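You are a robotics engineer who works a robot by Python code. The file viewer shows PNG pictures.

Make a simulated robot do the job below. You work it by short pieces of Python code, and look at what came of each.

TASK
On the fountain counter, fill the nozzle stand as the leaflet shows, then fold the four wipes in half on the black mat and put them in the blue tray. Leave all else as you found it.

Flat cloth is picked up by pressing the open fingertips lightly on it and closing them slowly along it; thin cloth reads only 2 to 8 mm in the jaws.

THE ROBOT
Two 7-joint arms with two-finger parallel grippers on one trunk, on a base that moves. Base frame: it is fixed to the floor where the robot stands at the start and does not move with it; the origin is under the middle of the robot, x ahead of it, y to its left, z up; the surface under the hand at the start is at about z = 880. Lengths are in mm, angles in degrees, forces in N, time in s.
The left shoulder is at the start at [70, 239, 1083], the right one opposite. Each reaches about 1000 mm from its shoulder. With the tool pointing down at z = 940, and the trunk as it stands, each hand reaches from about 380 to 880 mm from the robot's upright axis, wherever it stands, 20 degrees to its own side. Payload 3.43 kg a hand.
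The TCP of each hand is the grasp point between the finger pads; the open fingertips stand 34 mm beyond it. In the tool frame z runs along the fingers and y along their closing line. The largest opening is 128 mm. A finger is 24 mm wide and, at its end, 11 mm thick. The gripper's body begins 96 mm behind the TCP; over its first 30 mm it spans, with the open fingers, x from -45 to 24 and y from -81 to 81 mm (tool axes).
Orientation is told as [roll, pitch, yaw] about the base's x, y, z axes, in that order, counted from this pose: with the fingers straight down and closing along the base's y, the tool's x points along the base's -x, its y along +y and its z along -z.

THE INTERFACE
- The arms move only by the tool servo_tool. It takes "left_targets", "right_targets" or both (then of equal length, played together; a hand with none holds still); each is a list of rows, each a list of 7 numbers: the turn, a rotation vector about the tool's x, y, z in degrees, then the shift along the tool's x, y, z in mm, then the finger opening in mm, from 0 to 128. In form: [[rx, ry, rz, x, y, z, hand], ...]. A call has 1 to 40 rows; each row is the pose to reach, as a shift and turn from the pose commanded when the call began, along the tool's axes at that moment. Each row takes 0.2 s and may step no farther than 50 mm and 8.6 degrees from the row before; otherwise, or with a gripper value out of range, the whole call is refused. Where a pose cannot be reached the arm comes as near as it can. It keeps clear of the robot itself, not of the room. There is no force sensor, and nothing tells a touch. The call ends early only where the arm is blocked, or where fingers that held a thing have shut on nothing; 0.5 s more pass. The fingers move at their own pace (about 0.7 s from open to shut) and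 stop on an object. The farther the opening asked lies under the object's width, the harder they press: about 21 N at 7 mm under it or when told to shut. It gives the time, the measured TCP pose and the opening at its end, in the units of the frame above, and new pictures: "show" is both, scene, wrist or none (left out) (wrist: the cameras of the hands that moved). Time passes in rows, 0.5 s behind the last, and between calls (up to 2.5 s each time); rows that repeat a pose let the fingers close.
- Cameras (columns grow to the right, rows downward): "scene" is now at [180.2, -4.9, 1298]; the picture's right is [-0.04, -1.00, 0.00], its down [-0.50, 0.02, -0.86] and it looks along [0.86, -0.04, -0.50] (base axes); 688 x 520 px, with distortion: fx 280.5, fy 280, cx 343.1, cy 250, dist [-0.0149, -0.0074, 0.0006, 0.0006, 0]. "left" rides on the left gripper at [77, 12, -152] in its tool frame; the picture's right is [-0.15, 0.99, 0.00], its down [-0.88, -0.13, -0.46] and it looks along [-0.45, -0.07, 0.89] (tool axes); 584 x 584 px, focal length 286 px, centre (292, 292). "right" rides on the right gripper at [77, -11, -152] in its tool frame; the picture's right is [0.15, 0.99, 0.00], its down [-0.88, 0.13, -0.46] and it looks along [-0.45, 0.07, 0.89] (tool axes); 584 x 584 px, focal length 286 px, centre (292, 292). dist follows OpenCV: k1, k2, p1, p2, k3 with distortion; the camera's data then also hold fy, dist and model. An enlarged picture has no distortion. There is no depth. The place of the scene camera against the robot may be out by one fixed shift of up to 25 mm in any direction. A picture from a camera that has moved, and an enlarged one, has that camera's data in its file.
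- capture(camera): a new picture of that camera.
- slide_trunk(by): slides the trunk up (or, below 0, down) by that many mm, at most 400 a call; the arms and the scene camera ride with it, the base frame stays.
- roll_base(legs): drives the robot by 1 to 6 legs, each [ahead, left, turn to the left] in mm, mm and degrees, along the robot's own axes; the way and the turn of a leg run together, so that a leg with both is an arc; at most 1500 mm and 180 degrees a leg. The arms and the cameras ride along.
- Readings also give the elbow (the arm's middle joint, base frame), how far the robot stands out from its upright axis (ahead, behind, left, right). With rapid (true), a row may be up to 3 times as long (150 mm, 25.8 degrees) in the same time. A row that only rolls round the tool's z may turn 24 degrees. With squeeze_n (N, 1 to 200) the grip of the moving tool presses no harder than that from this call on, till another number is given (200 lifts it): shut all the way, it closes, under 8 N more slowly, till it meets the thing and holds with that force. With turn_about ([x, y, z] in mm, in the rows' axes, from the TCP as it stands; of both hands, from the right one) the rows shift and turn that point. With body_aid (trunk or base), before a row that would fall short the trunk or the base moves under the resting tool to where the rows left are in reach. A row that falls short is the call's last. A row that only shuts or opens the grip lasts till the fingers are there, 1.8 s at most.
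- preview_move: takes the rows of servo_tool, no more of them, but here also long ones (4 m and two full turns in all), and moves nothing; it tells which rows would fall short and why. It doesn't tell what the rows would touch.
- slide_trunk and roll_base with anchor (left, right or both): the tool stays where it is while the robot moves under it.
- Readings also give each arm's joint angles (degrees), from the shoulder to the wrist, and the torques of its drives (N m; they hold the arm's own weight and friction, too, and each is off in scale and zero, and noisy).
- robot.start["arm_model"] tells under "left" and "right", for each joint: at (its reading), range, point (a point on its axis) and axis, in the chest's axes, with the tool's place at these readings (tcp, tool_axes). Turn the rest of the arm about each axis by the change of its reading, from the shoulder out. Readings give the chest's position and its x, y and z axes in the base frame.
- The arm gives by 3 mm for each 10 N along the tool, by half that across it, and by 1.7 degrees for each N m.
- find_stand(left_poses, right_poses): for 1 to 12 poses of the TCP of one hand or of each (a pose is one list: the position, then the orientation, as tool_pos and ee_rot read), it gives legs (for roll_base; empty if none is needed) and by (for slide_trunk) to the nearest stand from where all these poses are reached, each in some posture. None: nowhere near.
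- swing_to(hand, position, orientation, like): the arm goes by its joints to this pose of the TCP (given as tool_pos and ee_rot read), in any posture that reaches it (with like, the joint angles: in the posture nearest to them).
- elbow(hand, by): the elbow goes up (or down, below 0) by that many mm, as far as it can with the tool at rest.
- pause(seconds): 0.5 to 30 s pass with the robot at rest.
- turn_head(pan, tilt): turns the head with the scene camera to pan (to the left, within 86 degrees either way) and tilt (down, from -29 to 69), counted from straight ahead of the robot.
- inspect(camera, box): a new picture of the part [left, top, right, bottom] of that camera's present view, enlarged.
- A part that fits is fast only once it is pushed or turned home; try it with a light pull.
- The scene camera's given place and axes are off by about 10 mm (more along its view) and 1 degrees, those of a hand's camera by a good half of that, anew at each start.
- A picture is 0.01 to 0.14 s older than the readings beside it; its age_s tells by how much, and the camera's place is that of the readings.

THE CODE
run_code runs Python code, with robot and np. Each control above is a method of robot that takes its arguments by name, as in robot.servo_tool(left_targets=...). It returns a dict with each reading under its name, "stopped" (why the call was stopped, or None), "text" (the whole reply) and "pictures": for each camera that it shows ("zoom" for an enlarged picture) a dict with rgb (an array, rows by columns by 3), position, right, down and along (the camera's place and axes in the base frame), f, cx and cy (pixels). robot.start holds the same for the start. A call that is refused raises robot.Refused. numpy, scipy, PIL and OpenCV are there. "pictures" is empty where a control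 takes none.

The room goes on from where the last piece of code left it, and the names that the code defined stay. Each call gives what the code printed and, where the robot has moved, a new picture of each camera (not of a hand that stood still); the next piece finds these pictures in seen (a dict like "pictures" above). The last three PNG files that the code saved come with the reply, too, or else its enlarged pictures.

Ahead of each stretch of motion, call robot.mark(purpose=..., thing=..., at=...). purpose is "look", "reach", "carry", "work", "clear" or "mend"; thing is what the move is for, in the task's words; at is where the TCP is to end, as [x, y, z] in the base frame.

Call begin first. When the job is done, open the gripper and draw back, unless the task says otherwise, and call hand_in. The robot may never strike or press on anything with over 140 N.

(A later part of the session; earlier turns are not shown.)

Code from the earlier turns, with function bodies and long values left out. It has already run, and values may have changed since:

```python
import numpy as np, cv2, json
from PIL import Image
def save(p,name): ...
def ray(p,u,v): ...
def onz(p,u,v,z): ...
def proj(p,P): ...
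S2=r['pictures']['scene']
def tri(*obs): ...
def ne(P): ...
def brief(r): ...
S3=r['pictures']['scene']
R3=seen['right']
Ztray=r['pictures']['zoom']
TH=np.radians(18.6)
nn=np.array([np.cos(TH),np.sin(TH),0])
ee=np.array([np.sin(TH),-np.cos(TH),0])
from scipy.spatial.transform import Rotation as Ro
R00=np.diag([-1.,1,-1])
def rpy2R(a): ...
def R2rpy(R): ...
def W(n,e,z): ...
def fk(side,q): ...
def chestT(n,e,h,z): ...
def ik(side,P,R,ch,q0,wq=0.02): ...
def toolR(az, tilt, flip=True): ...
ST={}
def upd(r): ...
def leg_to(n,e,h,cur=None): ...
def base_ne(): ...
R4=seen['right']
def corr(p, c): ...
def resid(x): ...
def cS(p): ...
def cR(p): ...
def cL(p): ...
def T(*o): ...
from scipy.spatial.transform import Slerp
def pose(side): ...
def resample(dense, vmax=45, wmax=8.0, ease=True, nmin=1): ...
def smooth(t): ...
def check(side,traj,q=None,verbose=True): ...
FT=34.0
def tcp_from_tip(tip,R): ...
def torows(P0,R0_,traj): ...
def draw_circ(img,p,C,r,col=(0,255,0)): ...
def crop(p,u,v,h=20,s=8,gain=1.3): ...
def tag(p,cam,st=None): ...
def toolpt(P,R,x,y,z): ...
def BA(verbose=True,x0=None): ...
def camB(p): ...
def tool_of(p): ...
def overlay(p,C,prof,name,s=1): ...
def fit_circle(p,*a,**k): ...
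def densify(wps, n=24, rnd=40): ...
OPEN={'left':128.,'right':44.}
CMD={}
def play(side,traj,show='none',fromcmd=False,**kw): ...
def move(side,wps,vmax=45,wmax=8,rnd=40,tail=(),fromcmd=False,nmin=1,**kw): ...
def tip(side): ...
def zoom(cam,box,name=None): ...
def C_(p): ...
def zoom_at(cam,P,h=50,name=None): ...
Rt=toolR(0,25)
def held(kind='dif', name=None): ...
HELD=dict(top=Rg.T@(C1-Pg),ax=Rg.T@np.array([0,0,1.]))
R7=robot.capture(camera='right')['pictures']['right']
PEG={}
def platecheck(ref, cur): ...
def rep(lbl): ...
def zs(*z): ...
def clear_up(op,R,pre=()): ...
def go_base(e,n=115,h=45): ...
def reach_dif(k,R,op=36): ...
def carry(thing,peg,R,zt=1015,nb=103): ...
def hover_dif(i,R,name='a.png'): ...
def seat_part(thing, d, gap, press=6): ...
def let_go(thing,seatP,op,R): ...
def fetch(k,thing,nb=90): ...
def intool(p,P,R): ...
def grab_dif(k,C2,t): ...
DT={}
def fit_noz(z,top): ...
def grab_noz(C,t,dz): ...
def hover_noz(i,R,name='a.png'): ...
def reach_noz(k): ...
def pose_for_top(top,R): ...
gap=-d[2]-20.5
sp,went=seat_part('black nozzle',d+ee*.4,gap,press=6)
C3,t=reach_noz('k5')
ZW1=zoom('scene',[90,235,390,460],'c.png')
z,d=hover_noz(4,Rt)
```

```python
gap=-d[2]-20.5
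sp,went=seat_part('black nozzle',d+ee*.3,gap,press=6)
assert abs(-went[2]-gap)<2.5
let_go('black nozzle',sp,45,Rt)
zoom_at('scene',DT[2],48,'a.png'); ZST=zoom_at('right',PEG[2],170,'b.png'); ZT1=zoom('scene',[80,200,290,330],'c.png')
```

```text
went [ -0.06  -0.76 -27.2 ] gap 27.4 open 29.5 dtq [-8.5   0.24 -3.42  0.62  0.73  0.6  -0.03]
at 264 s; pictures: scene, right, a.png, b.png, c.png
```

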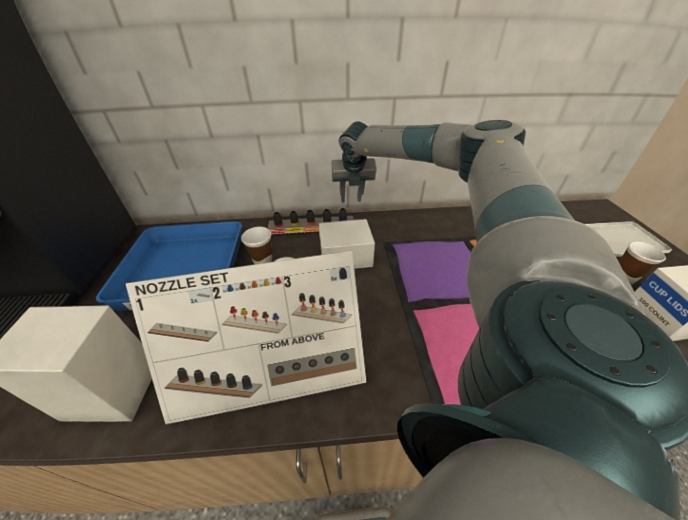

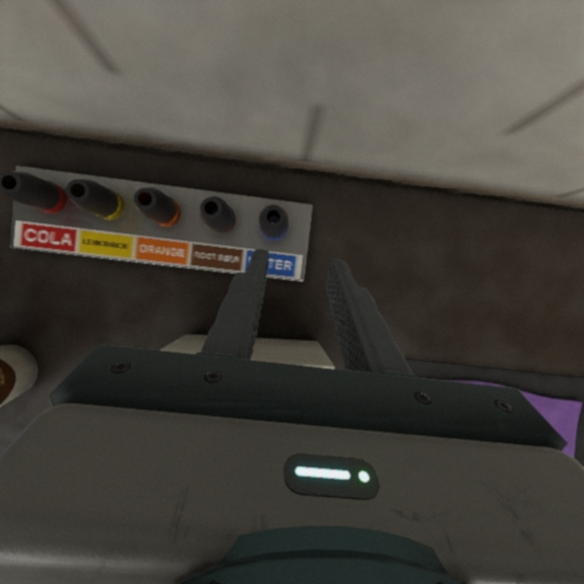

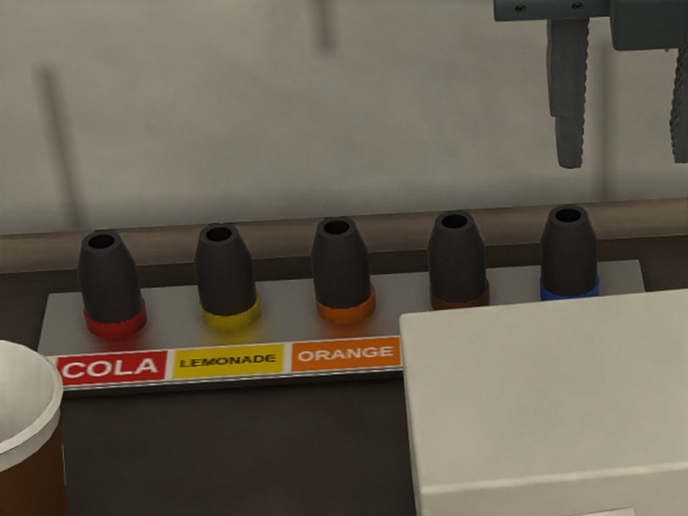

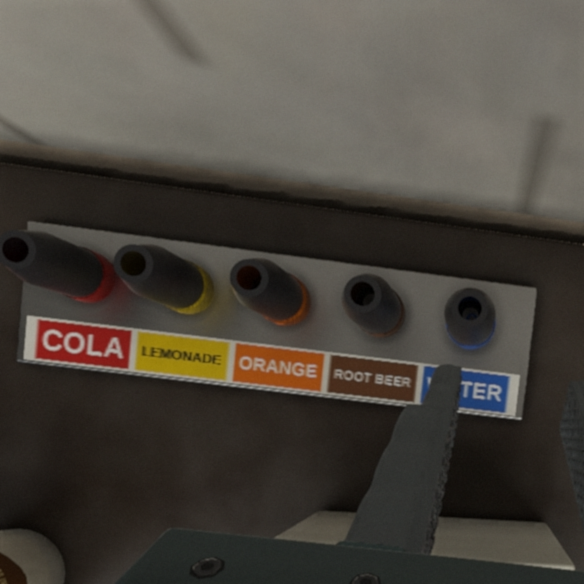

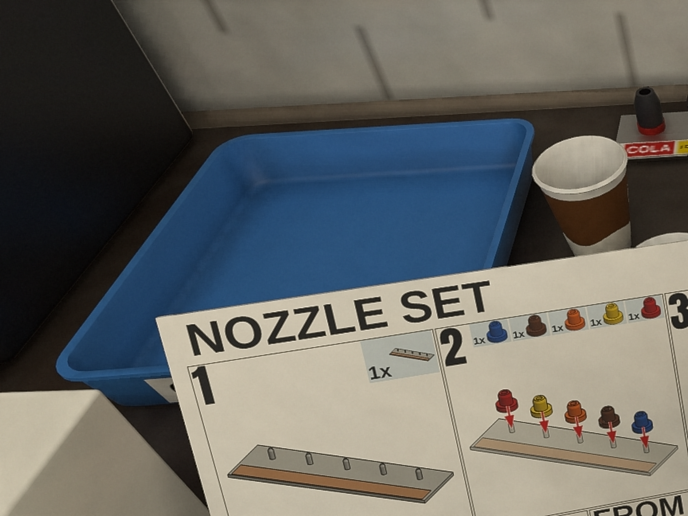

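```python
np.set_printoptions(precision=1)
Ztray['cam']='scene'
print('BL',T((C_(ZT1),228,138),(C_(Ztray),183,113)),'BR',T((C_(ZT1),530,122),(C_(Ztray),581,105)))
for z in (930,940,950): print(z,[ne(onz(C_(ZT1),u,v,z)) for u,v in[(58,372),(228,138),(530,122),(495,265),(130,377)]])
print('floor',[ne(onz(C_(ZT1),u,v,885)) for u,v in[(258,190),(505,172),(110,403),(175,405)]])
print('cocoa',[ne(onz(C_(ZT1),u,v,881)) for u,v in[(192,135),(0,370)]])
print('R7',T((C_(R7),113,282),(C_(ZT1),530,122)),[ne(onz(C_(R3),u,v,940)) for u,v in[(470,270),(583,285),(541,412)]])
S8=robot.capture(camera='scene')['pictures']['scene']; S8['cam']='scene'
print('disp top',T((C_(S8),105,306),(C_(S3),237,231)),T((C_(S8),89,367),(C_(S3),218,280)),T((C_(S8),18,309),(C_(S3),163,231)))
def outline(p,col,z=886):
    hsv=cv2.cvtColor(cv2.GaussianBlur(p['rgb'],(0,0),1),cv2.COLOR_RGB2HSV).astype(int); h,s_,v=hsv[...,0],hsv[...,1],hsv[...,2]
    m={'pink':(h>155)&(h<178)&(s_>80)&(v>70),'purple':(h>122)&(h<150)&(s_>70)&(v>55),'orange':(h>5)&(h<19)&(s_>150)&(v>95),'white':(s_<60)&(v>120)}[col]
    return m.astype(np.uint8)
def topview(p,n0,n1,e0,e1,z=886,s=1.5):
    N,E=np.meshgrid(np.arange(n1,n0,-1/s),np.arange(e0,e1,1/s),indexing='ij')
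    P=N[...,None]*nn+E[...,None]*ee+np.array([0,0,z]); q=C_(p)
    D=P-q['position']; x=D@q['right']/(D@q['along']); y=D@q['down']/(D@q['along'])
    if q.get('dist') is not None:
        k1,k2,p1,p2,_=q['dist']; r2=x*x+y*y; f=1+k1*r2+k2*r2*r2; x,y=x*f+2*p1*x*y+p2*(r2+2*x*x),y*f+p1*(r2+2*y*y)+2*p2*x*y
    im=cv2.remap(q['rgb'],(q['f']*x+q['cx']-.5).astype(np.float32),(q.get('fy',q['f'])*y+q['cy']-.5).astype(np.float32),cv2.INTER_LINEAR)
    im=np.ascontiguousarray(im)
    for n in range(int(np.ceil(n0/50)*50),int(n1),50):
        yy=int((n1-n)*s); cv2.line(im,(0,yy),(8,yy),(0,255,0),1); cv2.putText(im,str(n),(10,yy+4),0,.38,(0,255,0))
        for e in range(int(np.ceil(e0/50)*50),int(e1),50): cv2.circle(im,(int((e-e0)*s),yy),1,(0,255,0),-1)
    for e in range(int(np.ceil(e0/50)*50),int(e1),50): cv2.putText(im,str(e),(int((e-e0)*s)-14,12),0,.38,(0,255,0))
    return im
Image.fromarray(topview(ZW1,410,1030,600,1260)).save('a.png')
Image.fromarray(topview(R4,410,1030,600,1260)).save('b.png')
Image.fromarray(crop(ZW1,350,190,60,7,1.2)[0]).save('c.png')
```

```text
BL (array([1094.4, -187.3,  941.5]), array([1.4, 1.4])) BR (array([1090.3,  138.8,  945.2]), array([0., 0.]))
930 [array([ 782. , -194.6,  930. ]), array([1113.6, -201.9,  930. ]), array([1112.6,  130.7,  930. ]), array([879.4, 143.7, 930. ]), array([ 771.1, -130.8,  930. ])]
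940 [array([ 773. , -183.7,  940. ]), array([1098.9, -190.9,  940. ]), array([1098.,  136.,  940.]), array([868.7, 148.8, 940. ]), array([ 762.3, -121. ,  940. ])]
950 [array([ 764. , -172.8,  950. ]), array([1084.2, -179.8,  950. ]), array([1083.3,  141.3,  950. ]), array([858.1, 153.9, 950. ]), array([ 753.5, -111.2,  950. ])]
floor [array([1073.9, -172.7,  885. ]), array([1081. ,   97.6,  885. ]), array([ 782.4, -177.1,  885. ]), array([ 775.2, -118.9,  885. ])]
cocoa [array([1196. , -302.9,  881. ]), array([ 833.2, -302.7,  881. ])]
R7 (array([1101.7,  134.6,  937.5]), array([0.1, 0.1])) [array([766.2, 148.2, 940. ]), array([765.4, -89.6, 940. ]), array([1117.5, -199.7,  940. ])]
disp top (array([ 606.6,   23.2, 1106.1]), array([1.2, 1.2])) (array([ 532.5,  -12. , 1032.5]), array([4.8, 4.8])) (array([ 594.4, -119.3, 1121.9]), array([4.3, 4.3]))
at 264 s; pictures: a.png, b.png, c.png
```

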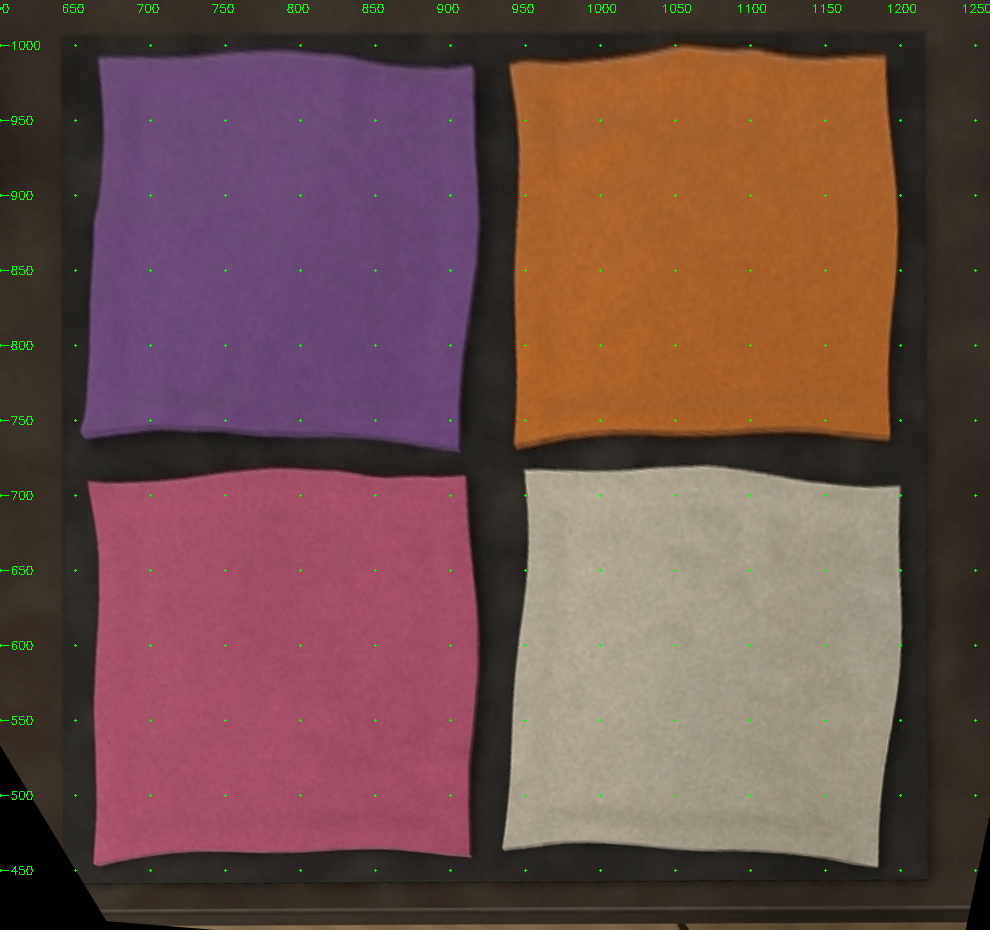

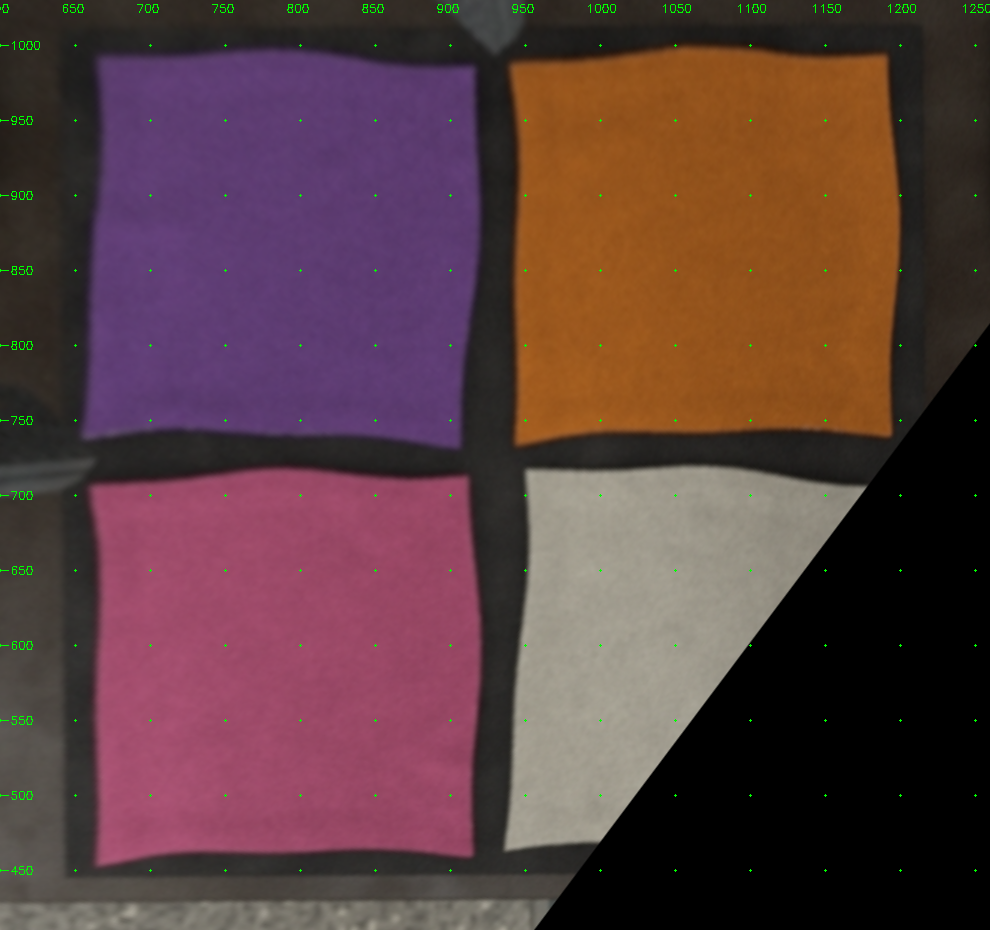

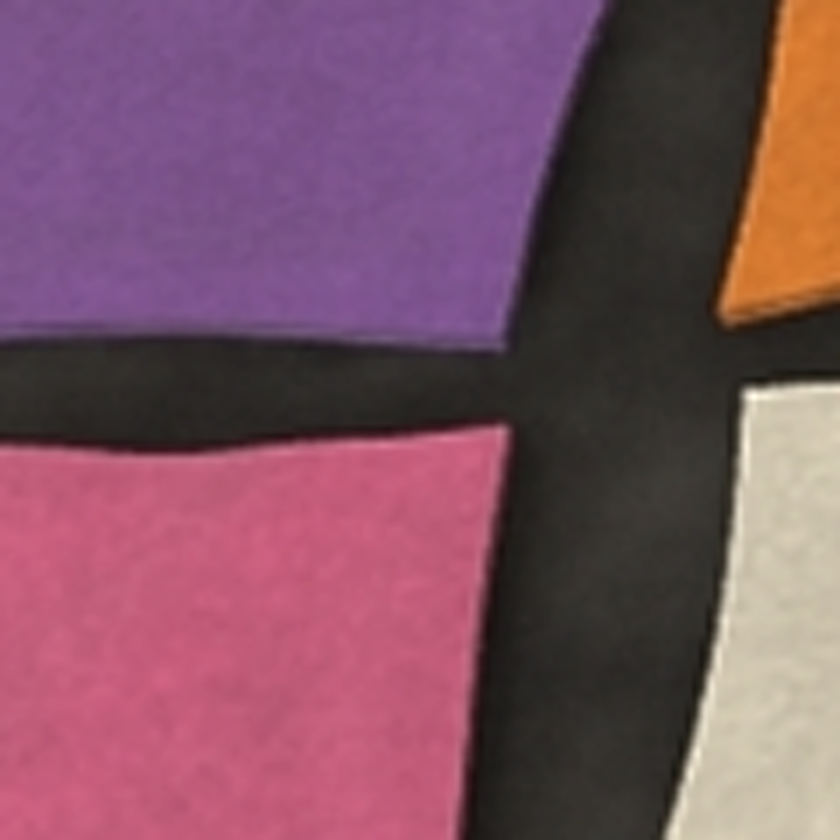

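```python
def one(p,u,v,e):
    o,d=ray(C_(p),u,v); return o+d*(e-o@ee)/(d@ee)
Image.fromarray(crop(S2,330,150,150,3,1.6)[0]).save('a.png')
for uv in[(400,185),(437,165),(397,0),(383,312),(420,272),(245,80)]: print(uv,ne(one(S2,*uv,-303)))
for uv in[(135,135),(0,195)]: print('S3',uv,ne(one(S3,*uv,-303)))
def Rw(yaw,tilt=0,roll=0):
    return (Ro.from_euler('z',TH)*Ro.from_euler('x',roll,degrees=True)*Ro.from_euler('y',-tilt,degrees=True)*Ro.from_euler('z',yaw,degrees=True)).as_matrix()@R00
print(ne(Rw(90)[:,0]),ne(Rw(-90)[:,0]),ne(Rw(90,30)[:,2]))
ch=chestT(110,790,0,1317)
for side,yaw,e,q in(('left',-90,700,np.array(ST['left_joint angles'])),('right',90,880,np.array([123,40,-110,90,-63,97,90.]))):
    for n,z,tl in[(587,950,0),(587,883,0),(680,1005,0),(565,895,35),(862,883,0),(880,1005,0),(750,895,35)]:
        R=Rw(yaw,tl); q,err,pts=ik(side,tcp_from_tip(W(n,e,z),R),R,ch,q); print(side,n,z,tl,round(err,1),q,'el',ne(pts[3]),'wr',ne(pts[5]))
```

```text
(400, 185) [ 664.  -303.  1178.4]
(437, 165) [ 869.1 -303.  1189.3]
(397, 0) [ 612.5 -303.  1458.4]
(383, 312) [ 621.5 -303.   890.4]
(420, 272) [ 837.1 -303.   894.4]
(245, 80) [ 330.4 -303.  1337.5]
S3 (135, 135) [ 895.1 -303.  1198.3]
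S3 (0, 195) [ 532.7 -303.  1245.2]
[-0.  1.  0.] [-0. -1.  0.] [ 0.5 -0.  -0.9]
left 587 950 0 0.0 [  92.9   27.5 -110.7  120.3   82.5  -72.     3.5] el [ 573.9  379.8 1327.9] wr [ 587.   700.1 1220. ]
left 587 883 0 0.0 [  86.6   26.2 -114.1  116.6   75.3  -68.8    3.8] el [ 575.9  387.9 1282.7] wr [ 587.   700.1 1153. ]
left 680 1005 0 0.0 [  96.    26.5 -105.2  104.8   92.3  -76.6  -12.8] el [ 575.9  387.7 1352. ] wr [ 680.   700.1 1275. ]
left 565 895 35 0.0 [  71.3   24.2 -115.   138.9   24.  -101.    29.7] el [ 557.3  401.7 1176.6] wr [ 410.1  700.1 1116.2]
left 862 883 0 0.0 [ 72.   10.3 -79.2  52.   71.7 -85.  -49.2] el [ 588.4  505.2 1192.8] wr [ 861.9  700.1 1153. ]
left 880 1005 0 0.0 [ 81.   10.2 -76.4  52.1  75.8 -94.  -49.6] el [ 603.2  506.3 1259.8] wr [ 880.   700.1 1275. ]
left 750 895 35 0.0 [ 56.   28.7 -79.8 112.5  25.9 -88.1 -10.9] el [ 508.5  373.4 1105.1] wr [ 595.1  700.1 1116.2]
right 587 950 0 22.5 [ 117.9    9.2 -145.   116.3  -72.1   35.5  170. ] el [ 567.9 1079.8 1494.8] wr [ 611.6  881.4 1224.3]
right 587 883 0 33.7 [ 108.3    9.7 -145.   110.5  -77.5   35.8  170. ] el [ 591.7 1083.3 1427.2] wr [ 624.8  883.8 1156.1]
right 680 1005 0 0.0 [ 117.6   13.9 -137.6  104.7  -66.9   47.6  160. ] el [ 563.6 1111.3 1492.5] wr [ 680.   879.9 1275. ]
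right 565 895 35 27.7 [  39.    28.4  -73.   138.3 -162.   111.3  170. ] el [ 434.7 1205.7 1020. ] wr [ 434.7  887.7 1135. ]
right 862 883 0 0.0 [  62.4    6.1  -52.7   51.9 -132.2   96.3  124.1] el [ 569.4 1049.  1137.7] wr [ 862.   879.9 1153. ]
right 880 1005 0 0.0 [  71.6    5.5  -50.2   52.  -128.9  105.7  124.4] el [ 593.7 1045.4 1203.8] wr [ 880.   879.9 1275. ]
right 750 895 35 0.0 [  42.2   24.2  -61.3  112.5 -162.    94.2  154. ] el [ 462.7 1179.2 1031. ] wr [ 595.1  879.9 1116.2]
at 264 s; pictures: a.png
```

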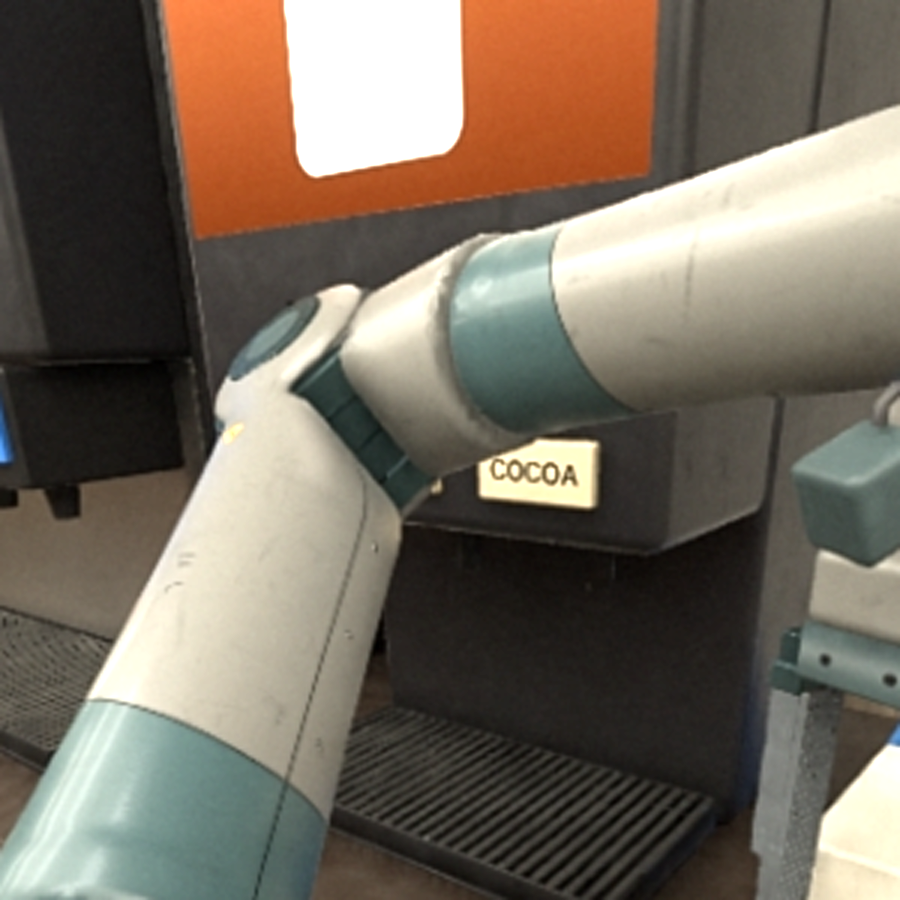

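```python
robot.mark(purpose='reach',thing='pink wipe',at=list(W(587,885,917)))
R1=Rw(180+45,0)
r=move('right',[(tcp_from_tip(W(950,420,1110),R1),R1,52)],vmax=42); print(ne(tip('right')),ne(np.array(ST['right_elbow'])),ST['right_joint angles'])
assert ST['right_elbow'][2]>1290
upd(robot.turn_head(pan=0,tilt=48))
r=upd(robot.roll_base(legs=[leg_to(-30,925,0)])); brief(r); print(base_ne(),ne(tip('left')),ne(tip('right')))
```

```text
[ 950.1  420.2 1110.3] [ 742.4  690.9 1358. ] [100.6, 62.7, -96.8, 75.4, -86.0, 93.8, 13.3]
t 271.4 stopped None
  left [572.7, -558.5, 1337.4] [0.1, 0.0, 18.4] 128.0 J [127.5, 47.3, -88.4, 127.3, 128.0, -97.1, 82.8] elb [401.0, -270.0, 1513.0]
  right [1043.0, -1214.3, 1143.6] [-0.1, -0.1, -162.4] 50.5 J [100.6, 62.8, -96.8, 75.5, -86.0, 93.7, 13.4] elb [734.0, -1358.0, 1358.0]
  base [265.4, -877.6, 18.4] chest [270.9, -876.5, 1320.3] out [730.0, 300.0, 600.0, 680.0] head [0.0, 48.1]
[-28.4 916.4  -0.2] [ 364.6  711.9 1303.4] [ 601.2 1483.5 1109.6]
at 271 s; pictures: scene, right, left
```

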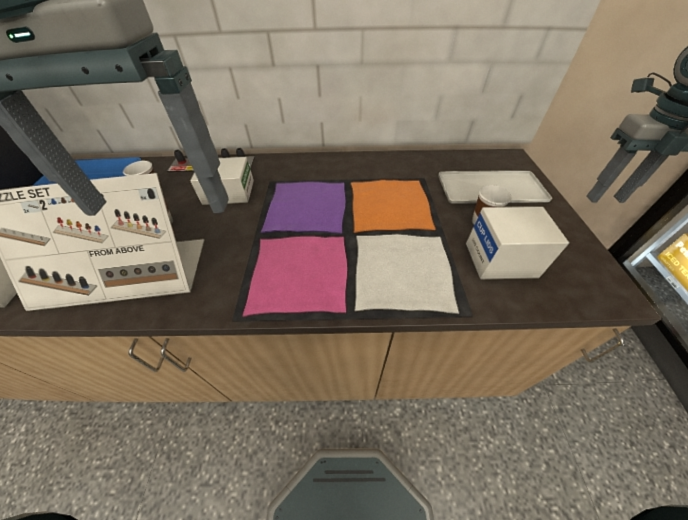

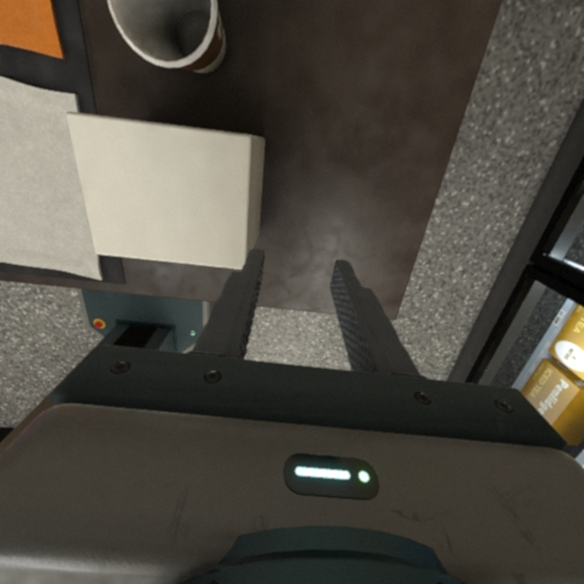

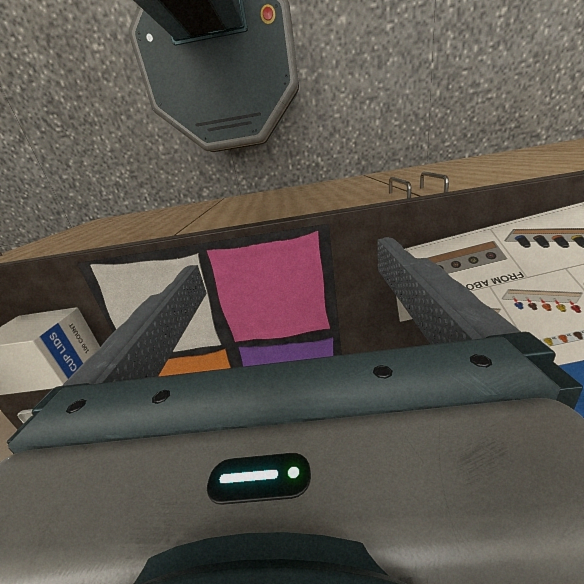

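```python
SIDES=('left','right')
def plan2(wps,vmax=42,wmax=7.5,rnd=40,start=None,nmin=1):
    # wps: {side:[(tip,R,opening),...]}; returns {side:[(tcp,R,opening),...]}
    dn={}
    for s_ in wps:
        P0,R0_=(start or {}).get(s_,pose(s_))[:2]; o0=(start[s_][2] if start and len(start[s_])>2 else OPEN[s_])
        full=[(P0+R0_[:,2]*FT,R0_,o0)]
        for P,R,o in wps[s_]: full.append((np.array(P,float),full[-1][1] if R is None else R,full[-1][2] if o is None else o))
        dn[s_]=[(tcp_from_tip(P,R),R,o) for P,R,o in densify(full,rnd=rnd)]
    c=[0]; K=len(next(iter(dn.values())))
    for i in range(K-1):
        c.append(c[-1]+max(1e-6,*[max(np.linalg.norm(d[i+1][0]-d[i][0])/vmax,np.degrees(Ro.from_matrix(d[i][1].T@d[i+1][1]).magnitude())/wmax) for d in dn.values()]))
    c=np.array(c); L=c[-1]; N=max(nmin,int(np.ceil(L+(1.5 if L>1.5 else 0)))); w=np.ones(N)
    if N>=4: w[0]=.5; w[-1]=.3; w[-2]=.7
    ts=np.minimum(np.cumsum(w)/w.sum()*L,L); out={}
    for s_,d in dn.items():
        sl=Slerp(c,Ro.from_matrix([x[1] for x in d])); Ps=np.array([x[0] for x in d]); os_=[x[2] for x in d]
        out[s_]=[(np.array([np.interp(t,c,Ps[:,k]) for k in range(3)]),sl(t).as_matrix(),np.interp(t,c,os_)) for t in ts]
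    return out
def last(tr): return {s_:t[-1] for s_,t in tr.items()}
def cat(*trs): return {s_:sum((t[s_] for t in trs),[]) for s_ in trs[0]}
def cmd2(): return {s_:(*CMD[s_],OPEN[s_]) for s_ in SIDES}
def preview2(tr,fromcmd=False):
    n=len(tr['left' if 'left' in tr else 'right']); idx=sorted(set(np.linspace(0,n-1,min(n,40)).round().astype(int)))
    kw={s_+'_targets':torows(*(CMD[s_] if fromcmd else pose(s_)),[t[i] for i in idx]) for s_,t in tr.items()}
    return robot.preview_move(**kw)['text']
def play2(tr,fromcmd=False,show='none',**kw):
    base={s_:(CMD[s_] if fromcmd else pose(s_)) for s_ in tr}; n=len(next(iter(tr.values())))
    for i in range(0,n,40):
        a={s_+'_targets':torows(*base[s_],t[i:i+40]) for s_,t in tr.items()}
        r=upd(robot.servo_tool(**a,show=show,**kw))
        for s_,t in tr.items():
            P,R,o=t[i:i+40][-1]; base[s_]=CMD[s_]=(P,R); OPEN[s_]=o
        if r['stopped']: print('STOPPED',r['stopped']); break
    return r
def rep2():
    for s_ in SIDES: print(s_,'tip',ne(tip(s_)),'open',ST[s_+'_opening'],'elbow',ne(np.array(ST[s_+'_elbow'])),'J',ST[s_+'_joint angles'])
def check2(tr,step=4):
    ch=(np.array(ST['chest position']),np.array(ST['chest axes']).T)
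    for s_,t in tr.items():
        q=np.array(ST[s_+'_joint angles'])
        for i,(P,R,o) in enumerate(t):
            q,err,pts=ik(s_,P,R,ch,q)
            if i%step==0 or i==len(t)-1 or err>1: print(s_[0],i,ne(P+R[:,2]*FT),round(err,1),q.round(),'el',ne(pts[3]).round(),'wr',ne(pts[5]).round())
RF=lambda t=0: Rw(-90,t)
HOV=900
EL,ER,NM=695.5,885.5,586.5
app=plan2({'left':[(W(540,EL-10,1080),Rw(-60),70),(W(NM,EL,990),Rw(-85),50),(W(NM,EL,HOV),RF(),50)],
           'right':[(W(592,1150,1085),Rw(-130),50),(W(NM+1,ER+25,990),Rw(-95),50),(W(NM+1,ER,HOV),RF(),50)]},rnd=70)
def both(pts,el,er,dn=0): return {'left':[(W(n,el,z),RF(t),o) for n,z,t,o in pts],'right':[(W(n+dn,er,z),RF(t),o) for n,z,t,o in pts]}
fold=plan2(both([(NM,883,0,0),(NM+40,1010,0,0),(NM-85,895,30,0)],EL,ER),start=last(app))
print(len(app['left']),preview2(cat(app,fold))); check2(cat(app,fold))
```

```text
18 every row is in reach
l 0 [ 375.5  710.3 1289.6] 0.0 [125.  47. -89. 127. 125. -97.  78.] el [ 302.  386. 1502.] wr [ 376.  711. 1560.]
l 4 [ 462.3  697.2 1179. ] 0.0 [109.  48. -93. 122. 107. -93.  41.] el [ 340.  383. 1422.] wr [ 462.  697. 1449.]
l 8 [ 542.6  687.5 1072.3] 0.0 [ 97.  45. -97. 110.  94. -87.   3.] el [ 368.  399. 1360.] wr [ 543.  688. 1342.]
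l 12 [ 572.7  692.5 1016.2] 0.0 [ 92.  42. -99. 103.  90. -82. -16.] el [ 384.  416. 1330.] wr [ 573.  693. 1286.]
l 16 [586.5 695.5 912. ] 0.0 [  84.   39. -102.   97.   83.  -74.  -30.] el [ 394.  434. 1276.] wr [ 586.  696. 1182.]
l 20 [614.3 695.5 971.1] 0.0 [  88.   38. -100.   93.   88.  -79.  -34.] el [ 402.  441. 1306.] wr [ 614.  696. 1241.]
l 24 [529.1 695.5 920.4] 0.0 [  79.   49. -104.  127.   46.  -75.   -3.] el [ 344.  378. 1254.] wr [ 422.  696. 1168.]
l 26 [501.5 695.5 895. ] 0.0 [  72.   50. -106.  133.   30.  -78.    5.] el [ 328.  372. 1220.] wr [ 366.  696. 1129.]
r 0 [ 600.6 1462.8 1108.1] 0.0 [100.  62. -97.  78. -86.  93.  13.] el [ 268. 1520. 1357.] wr [ 601. 1463. 1378.]
r 4 [ 596.1 1297.7 1095.9] 0.0 [ 99.  54. -96.  94. -85.  91.  12.] el [ 315. 1486. 1358.] wr [ 596. 1298. 1366.]
r 8 [ 591.8 1135.4 1076.2] 0.0 [ 96.  40. -95.  99. -85.  88.   7.] el [ 390. 1407. 1355.] wr [ 592. 1135. 1346.]
r 12 [ 588.8  980.4 1017.7] 0.0 [ 91.  22. -97.  94. -89.  84.  -3.] el [ 451. 1287. 1323.] wr [ 589.  980. 1288.]
r 16 [587.5 888.8 912. ] 0.0 [  82.    9. -101.   82.  -96.   77.  -15.] el [ 466. 1195. 1259.] wr [ 588.  889. 1182.]
r 20 [614.3 885.5 971.1] 0.0 [ 87.   8. -98.  78. -91.  81. -20.] el [ 470. 1187. 1292.] wr [ 614.  886. 1241.]
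r 24 [529.1 885.5 920.4] 0.0 [  83.   11. -107.  111. -127.   82.   17.] el [ 464. 1210. 1256.] wr [ 422.  886. 1168.]
r 26 [501.5 885.5 895. ] 0.0 [  79.    9. -111.  117. -138.   88.   26.] el [ 459. 1196. 1226.] wr [ 367.  886. 1129.]
at 271 s; pictures: scene
```

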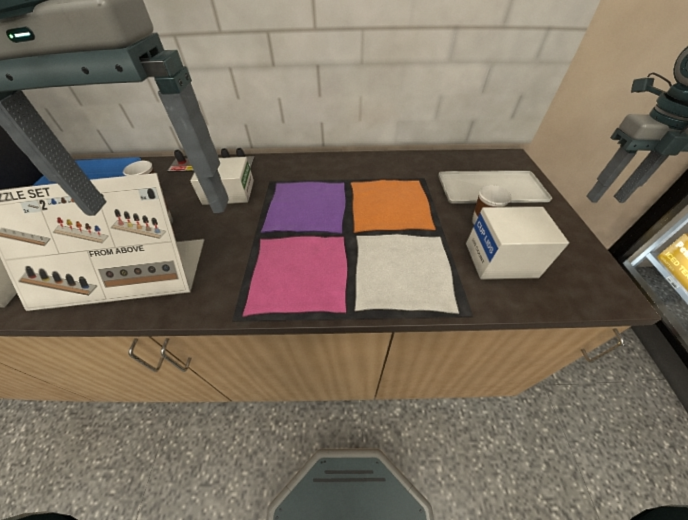

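```python
robot.mark(purpose='reach',thing='pink wipe',at=list(W(587,885,917)))
r=play2(app); rep2()
ZA=zoom('scene',[170,130,430,330],'a.png')
```

```text
left tip [586.1 694.4 900.6] open 50.0 elbow [ 392.5  429.6 1267. ] J [82.3, 39.4, -101.4, 97.9, 81.2, -74.6, -29.5]
right tip [588.7 885.3 899. ] open 50.5 elbow [ 464.9 1192.6 1252. ] J [81.5, 9.2, -100.7, 82.3, -97.0, 77.0, -15.3]
at 276 s; pictures: scene, right, left, a.png
```

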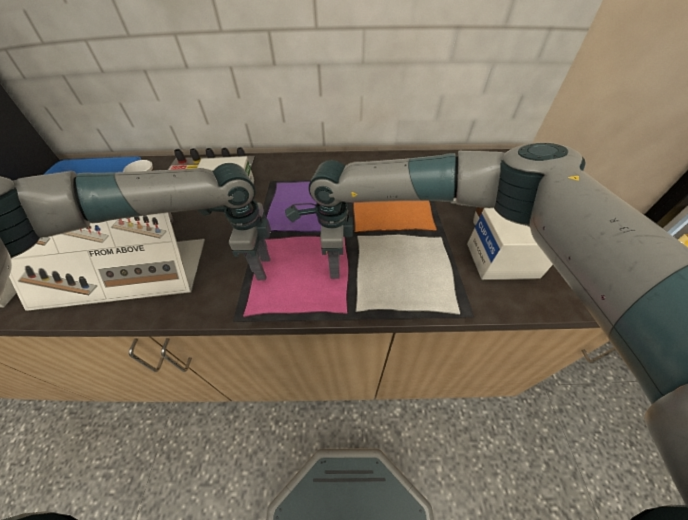

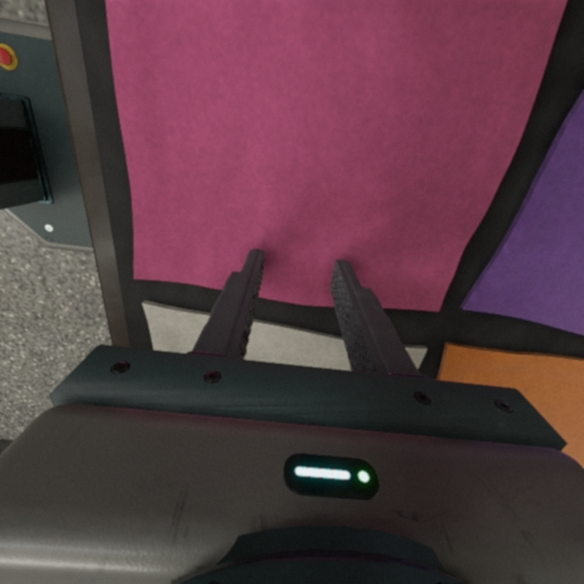

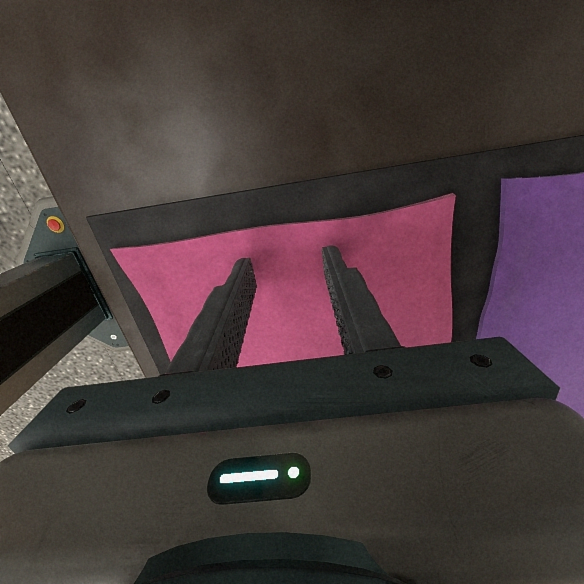

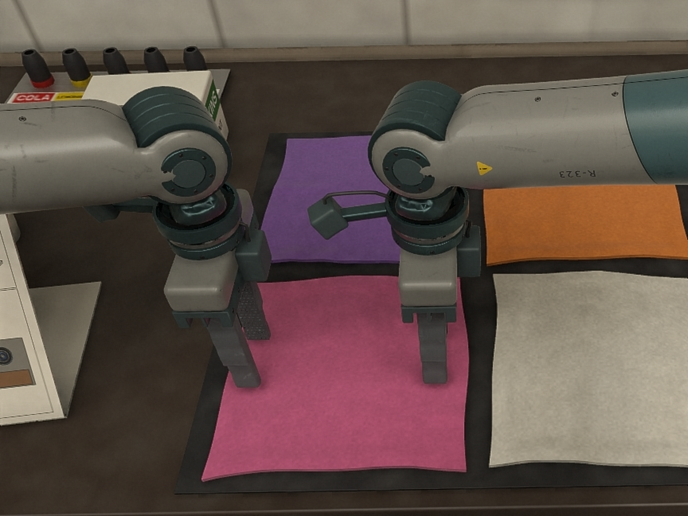

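```python
def hold_rows(dz=None,ops=None):
    out={}
    for s_ in SIDES:
        P,R=CMD[s_]
        out[s_]=[(P+[0,0,z],R,OPEN[s_]) for z in dz] if dz is not None else [(P,R,o) for o in ops]
    return out
tq0={s_:np.array(ST[s_+'_joint torques']) for s_ in SIDES}
tr={s_:[(CMD[s_][0]+np.array([0,0,(882.0-tip(s_)[2])*f]),CMD[s_][1],OPEN[s_]) for f in(.45,.8,1)] for s_ in SIDES}
r=play2(tr,fromcmd=True); rep2()
for s_ in SIDES: print(np.array(ST[s_+'_joint torques'])-tq0[s_])
zoom('right',[220,200,380,360],'a.png'); zoom('left',[210,190,370,350],'b.png');
```

```text
left tip [586.4 694.5 886.8] open 50.0 elbow [ 392.5  432.8 1258. ] J [80.8, 38.9, -101.6, 96.7, 80.2, -73.6, -29.9]
right tip [588.2 885.5 886.6] open 50.5 elbow [ 463.3 1191.  1243. ] J [80.4, 8.9, -101.2, 81.3, -97.9, 76.1, -15.7]
[-5.  -1.  -2.9  0.2  0.2  0.4 -0. ]
[-6.5 -1.7 -3.2 -1.   0.1 -0.1  0.2]
at 277 s; pictures: scene, right, left, a.png, b.png
```

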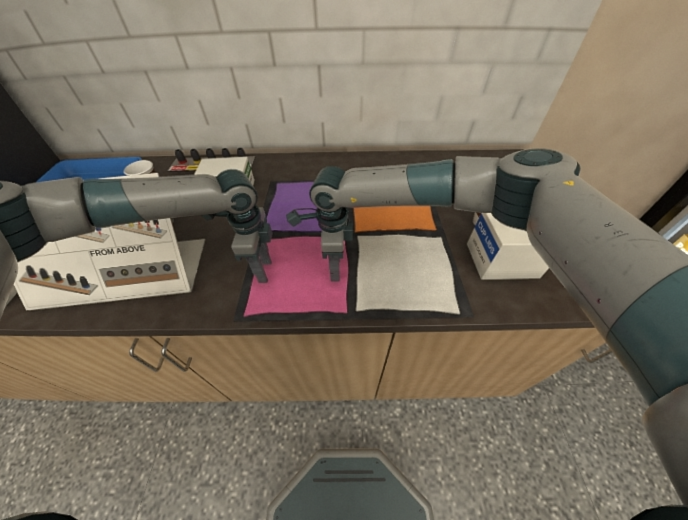

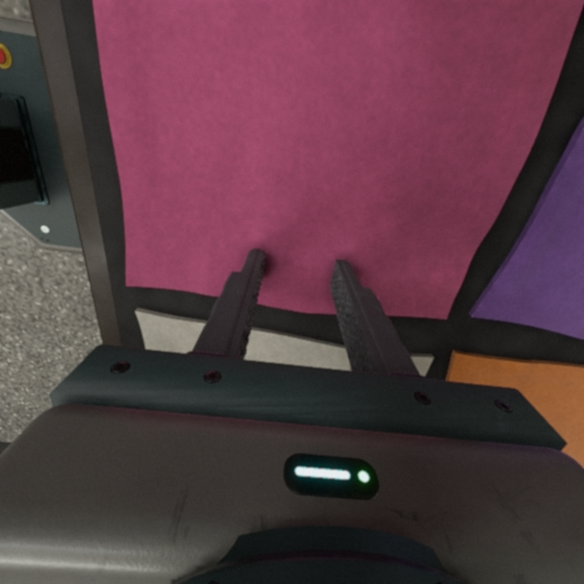

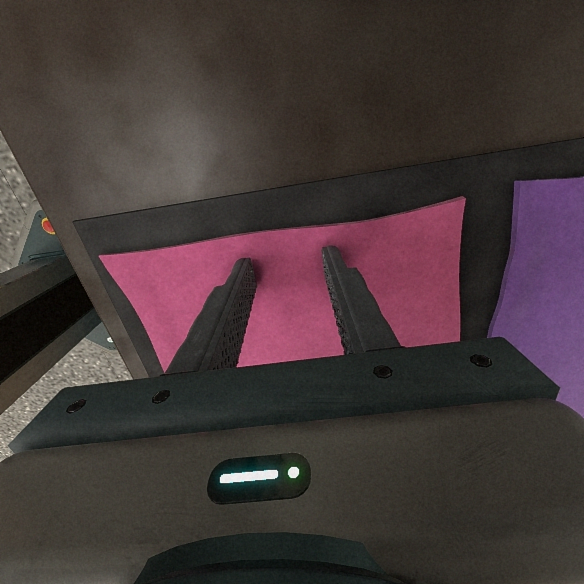

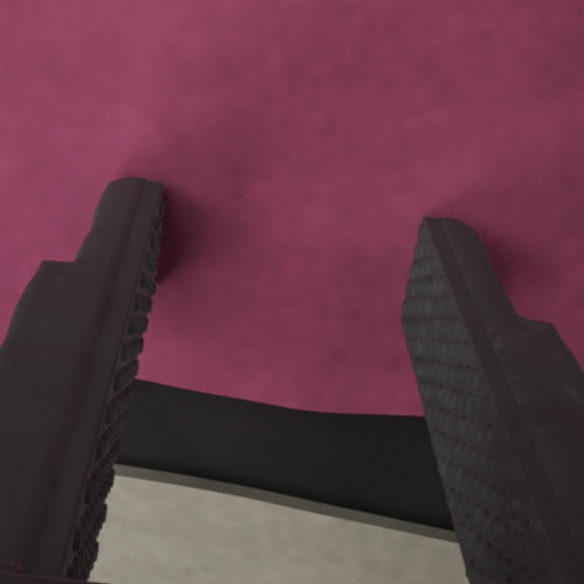

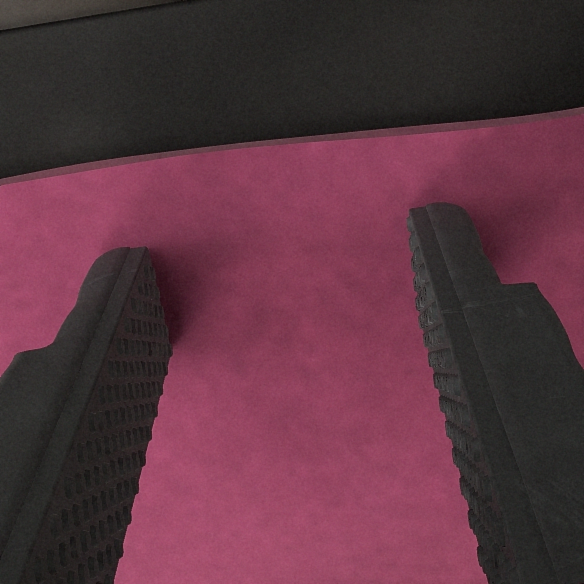

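```python
robot.mark(purpose='work',thing='pink wipe',at=list(W(505,885,925)))
ops=[45,39,33,27,21,15,9,0]
tr={s_:[(CMD[s_][0]+[0,0,2],CMD[s_][1],o) for o in ops] for s_ in SIDES}
r=play2(tr,fromcmd=True); rep2()
zoom('right',[190,170,410,390],'a.png'); zoom('left',[180,160,400,380],'b.png'); zoom('scene',[220,215,380,335],'c.png');
```

```text
left tip [586.6 696.  887.2] open 8.2 elbow [ 391.8  431.5 1258. ] J [80.8, 39.2, -101.3, 97.1, 80.1, -73.3, -29.7]
right tip [588.9 884.6 886.8] open 8.0 elbow [ 463.6 1190.  1244. ] J [80.5, 8.9, -101.2, 81.5, -98.1, 76.1, -15.5]
at 285 s; pictures: scene, right, left, a.png, b.png, c.png
```

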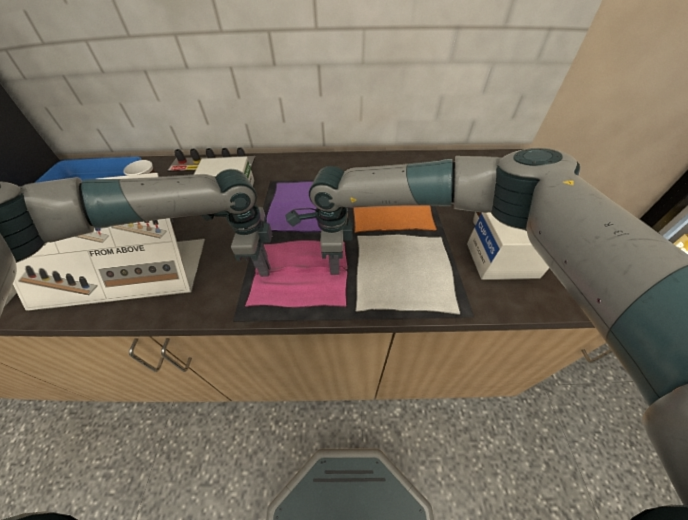

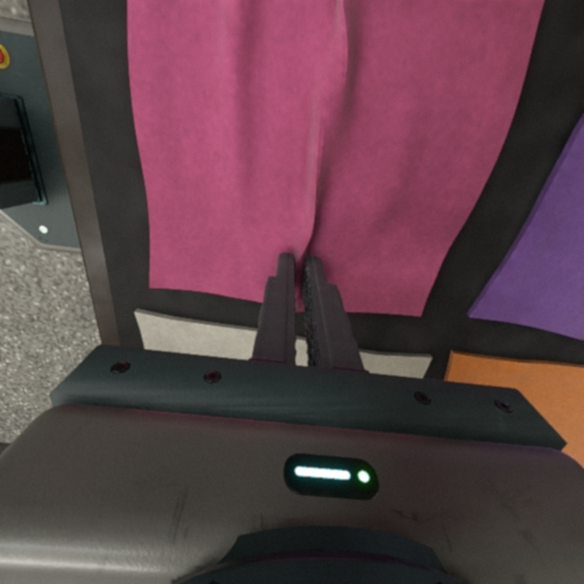

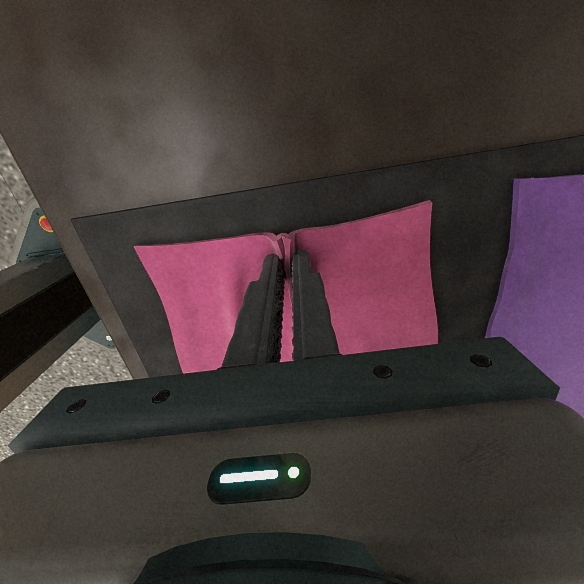

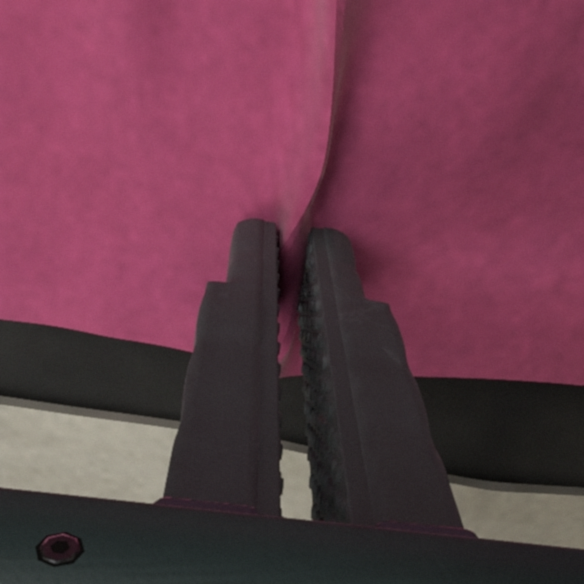

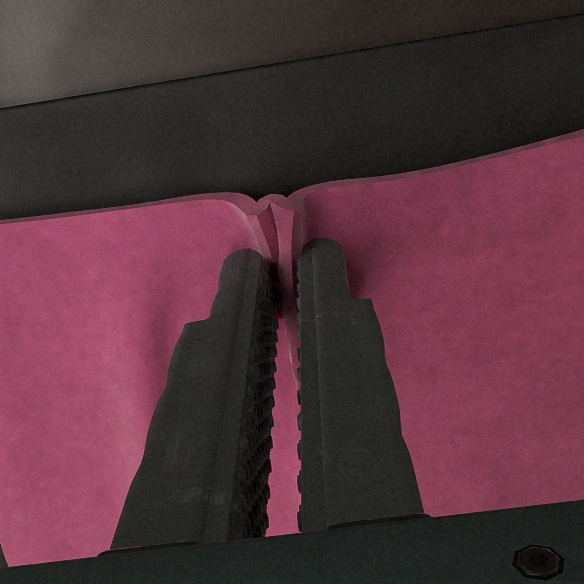

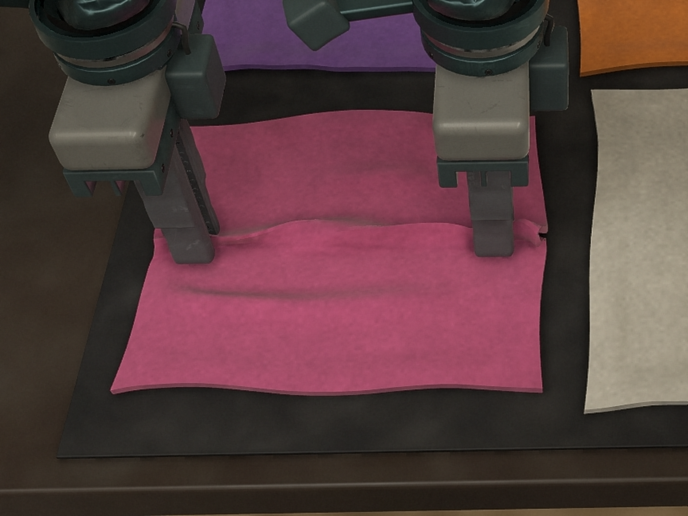

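```python
tr=plan2(both([(NM+5,930,0,0),(NM+35,1012,0,0)],EL,ER,1),vmax=20,start=cmd2())
r=play2(tr,fromcmd=True); rep2()
zoom('scene',[210,170,390,330],'a.png');
```

```text
left tip [ 621.4  693.7 1012.8] open 7.0 elbow [ 399.4  434.1 1322. ] J [90.8, 38.7, -96.5, 94.5, 89.9, -83.4, -34.0]
right tip [ 623.1  883.7 1011.5] open 7.0 elbow [ 470.6 1188.2 1315. ] J [89.7, 8.7, -95.2, 78.8, -89.5, 84.6, -20.0]
at 287 s; pictures: scene, right, left, a.png
```

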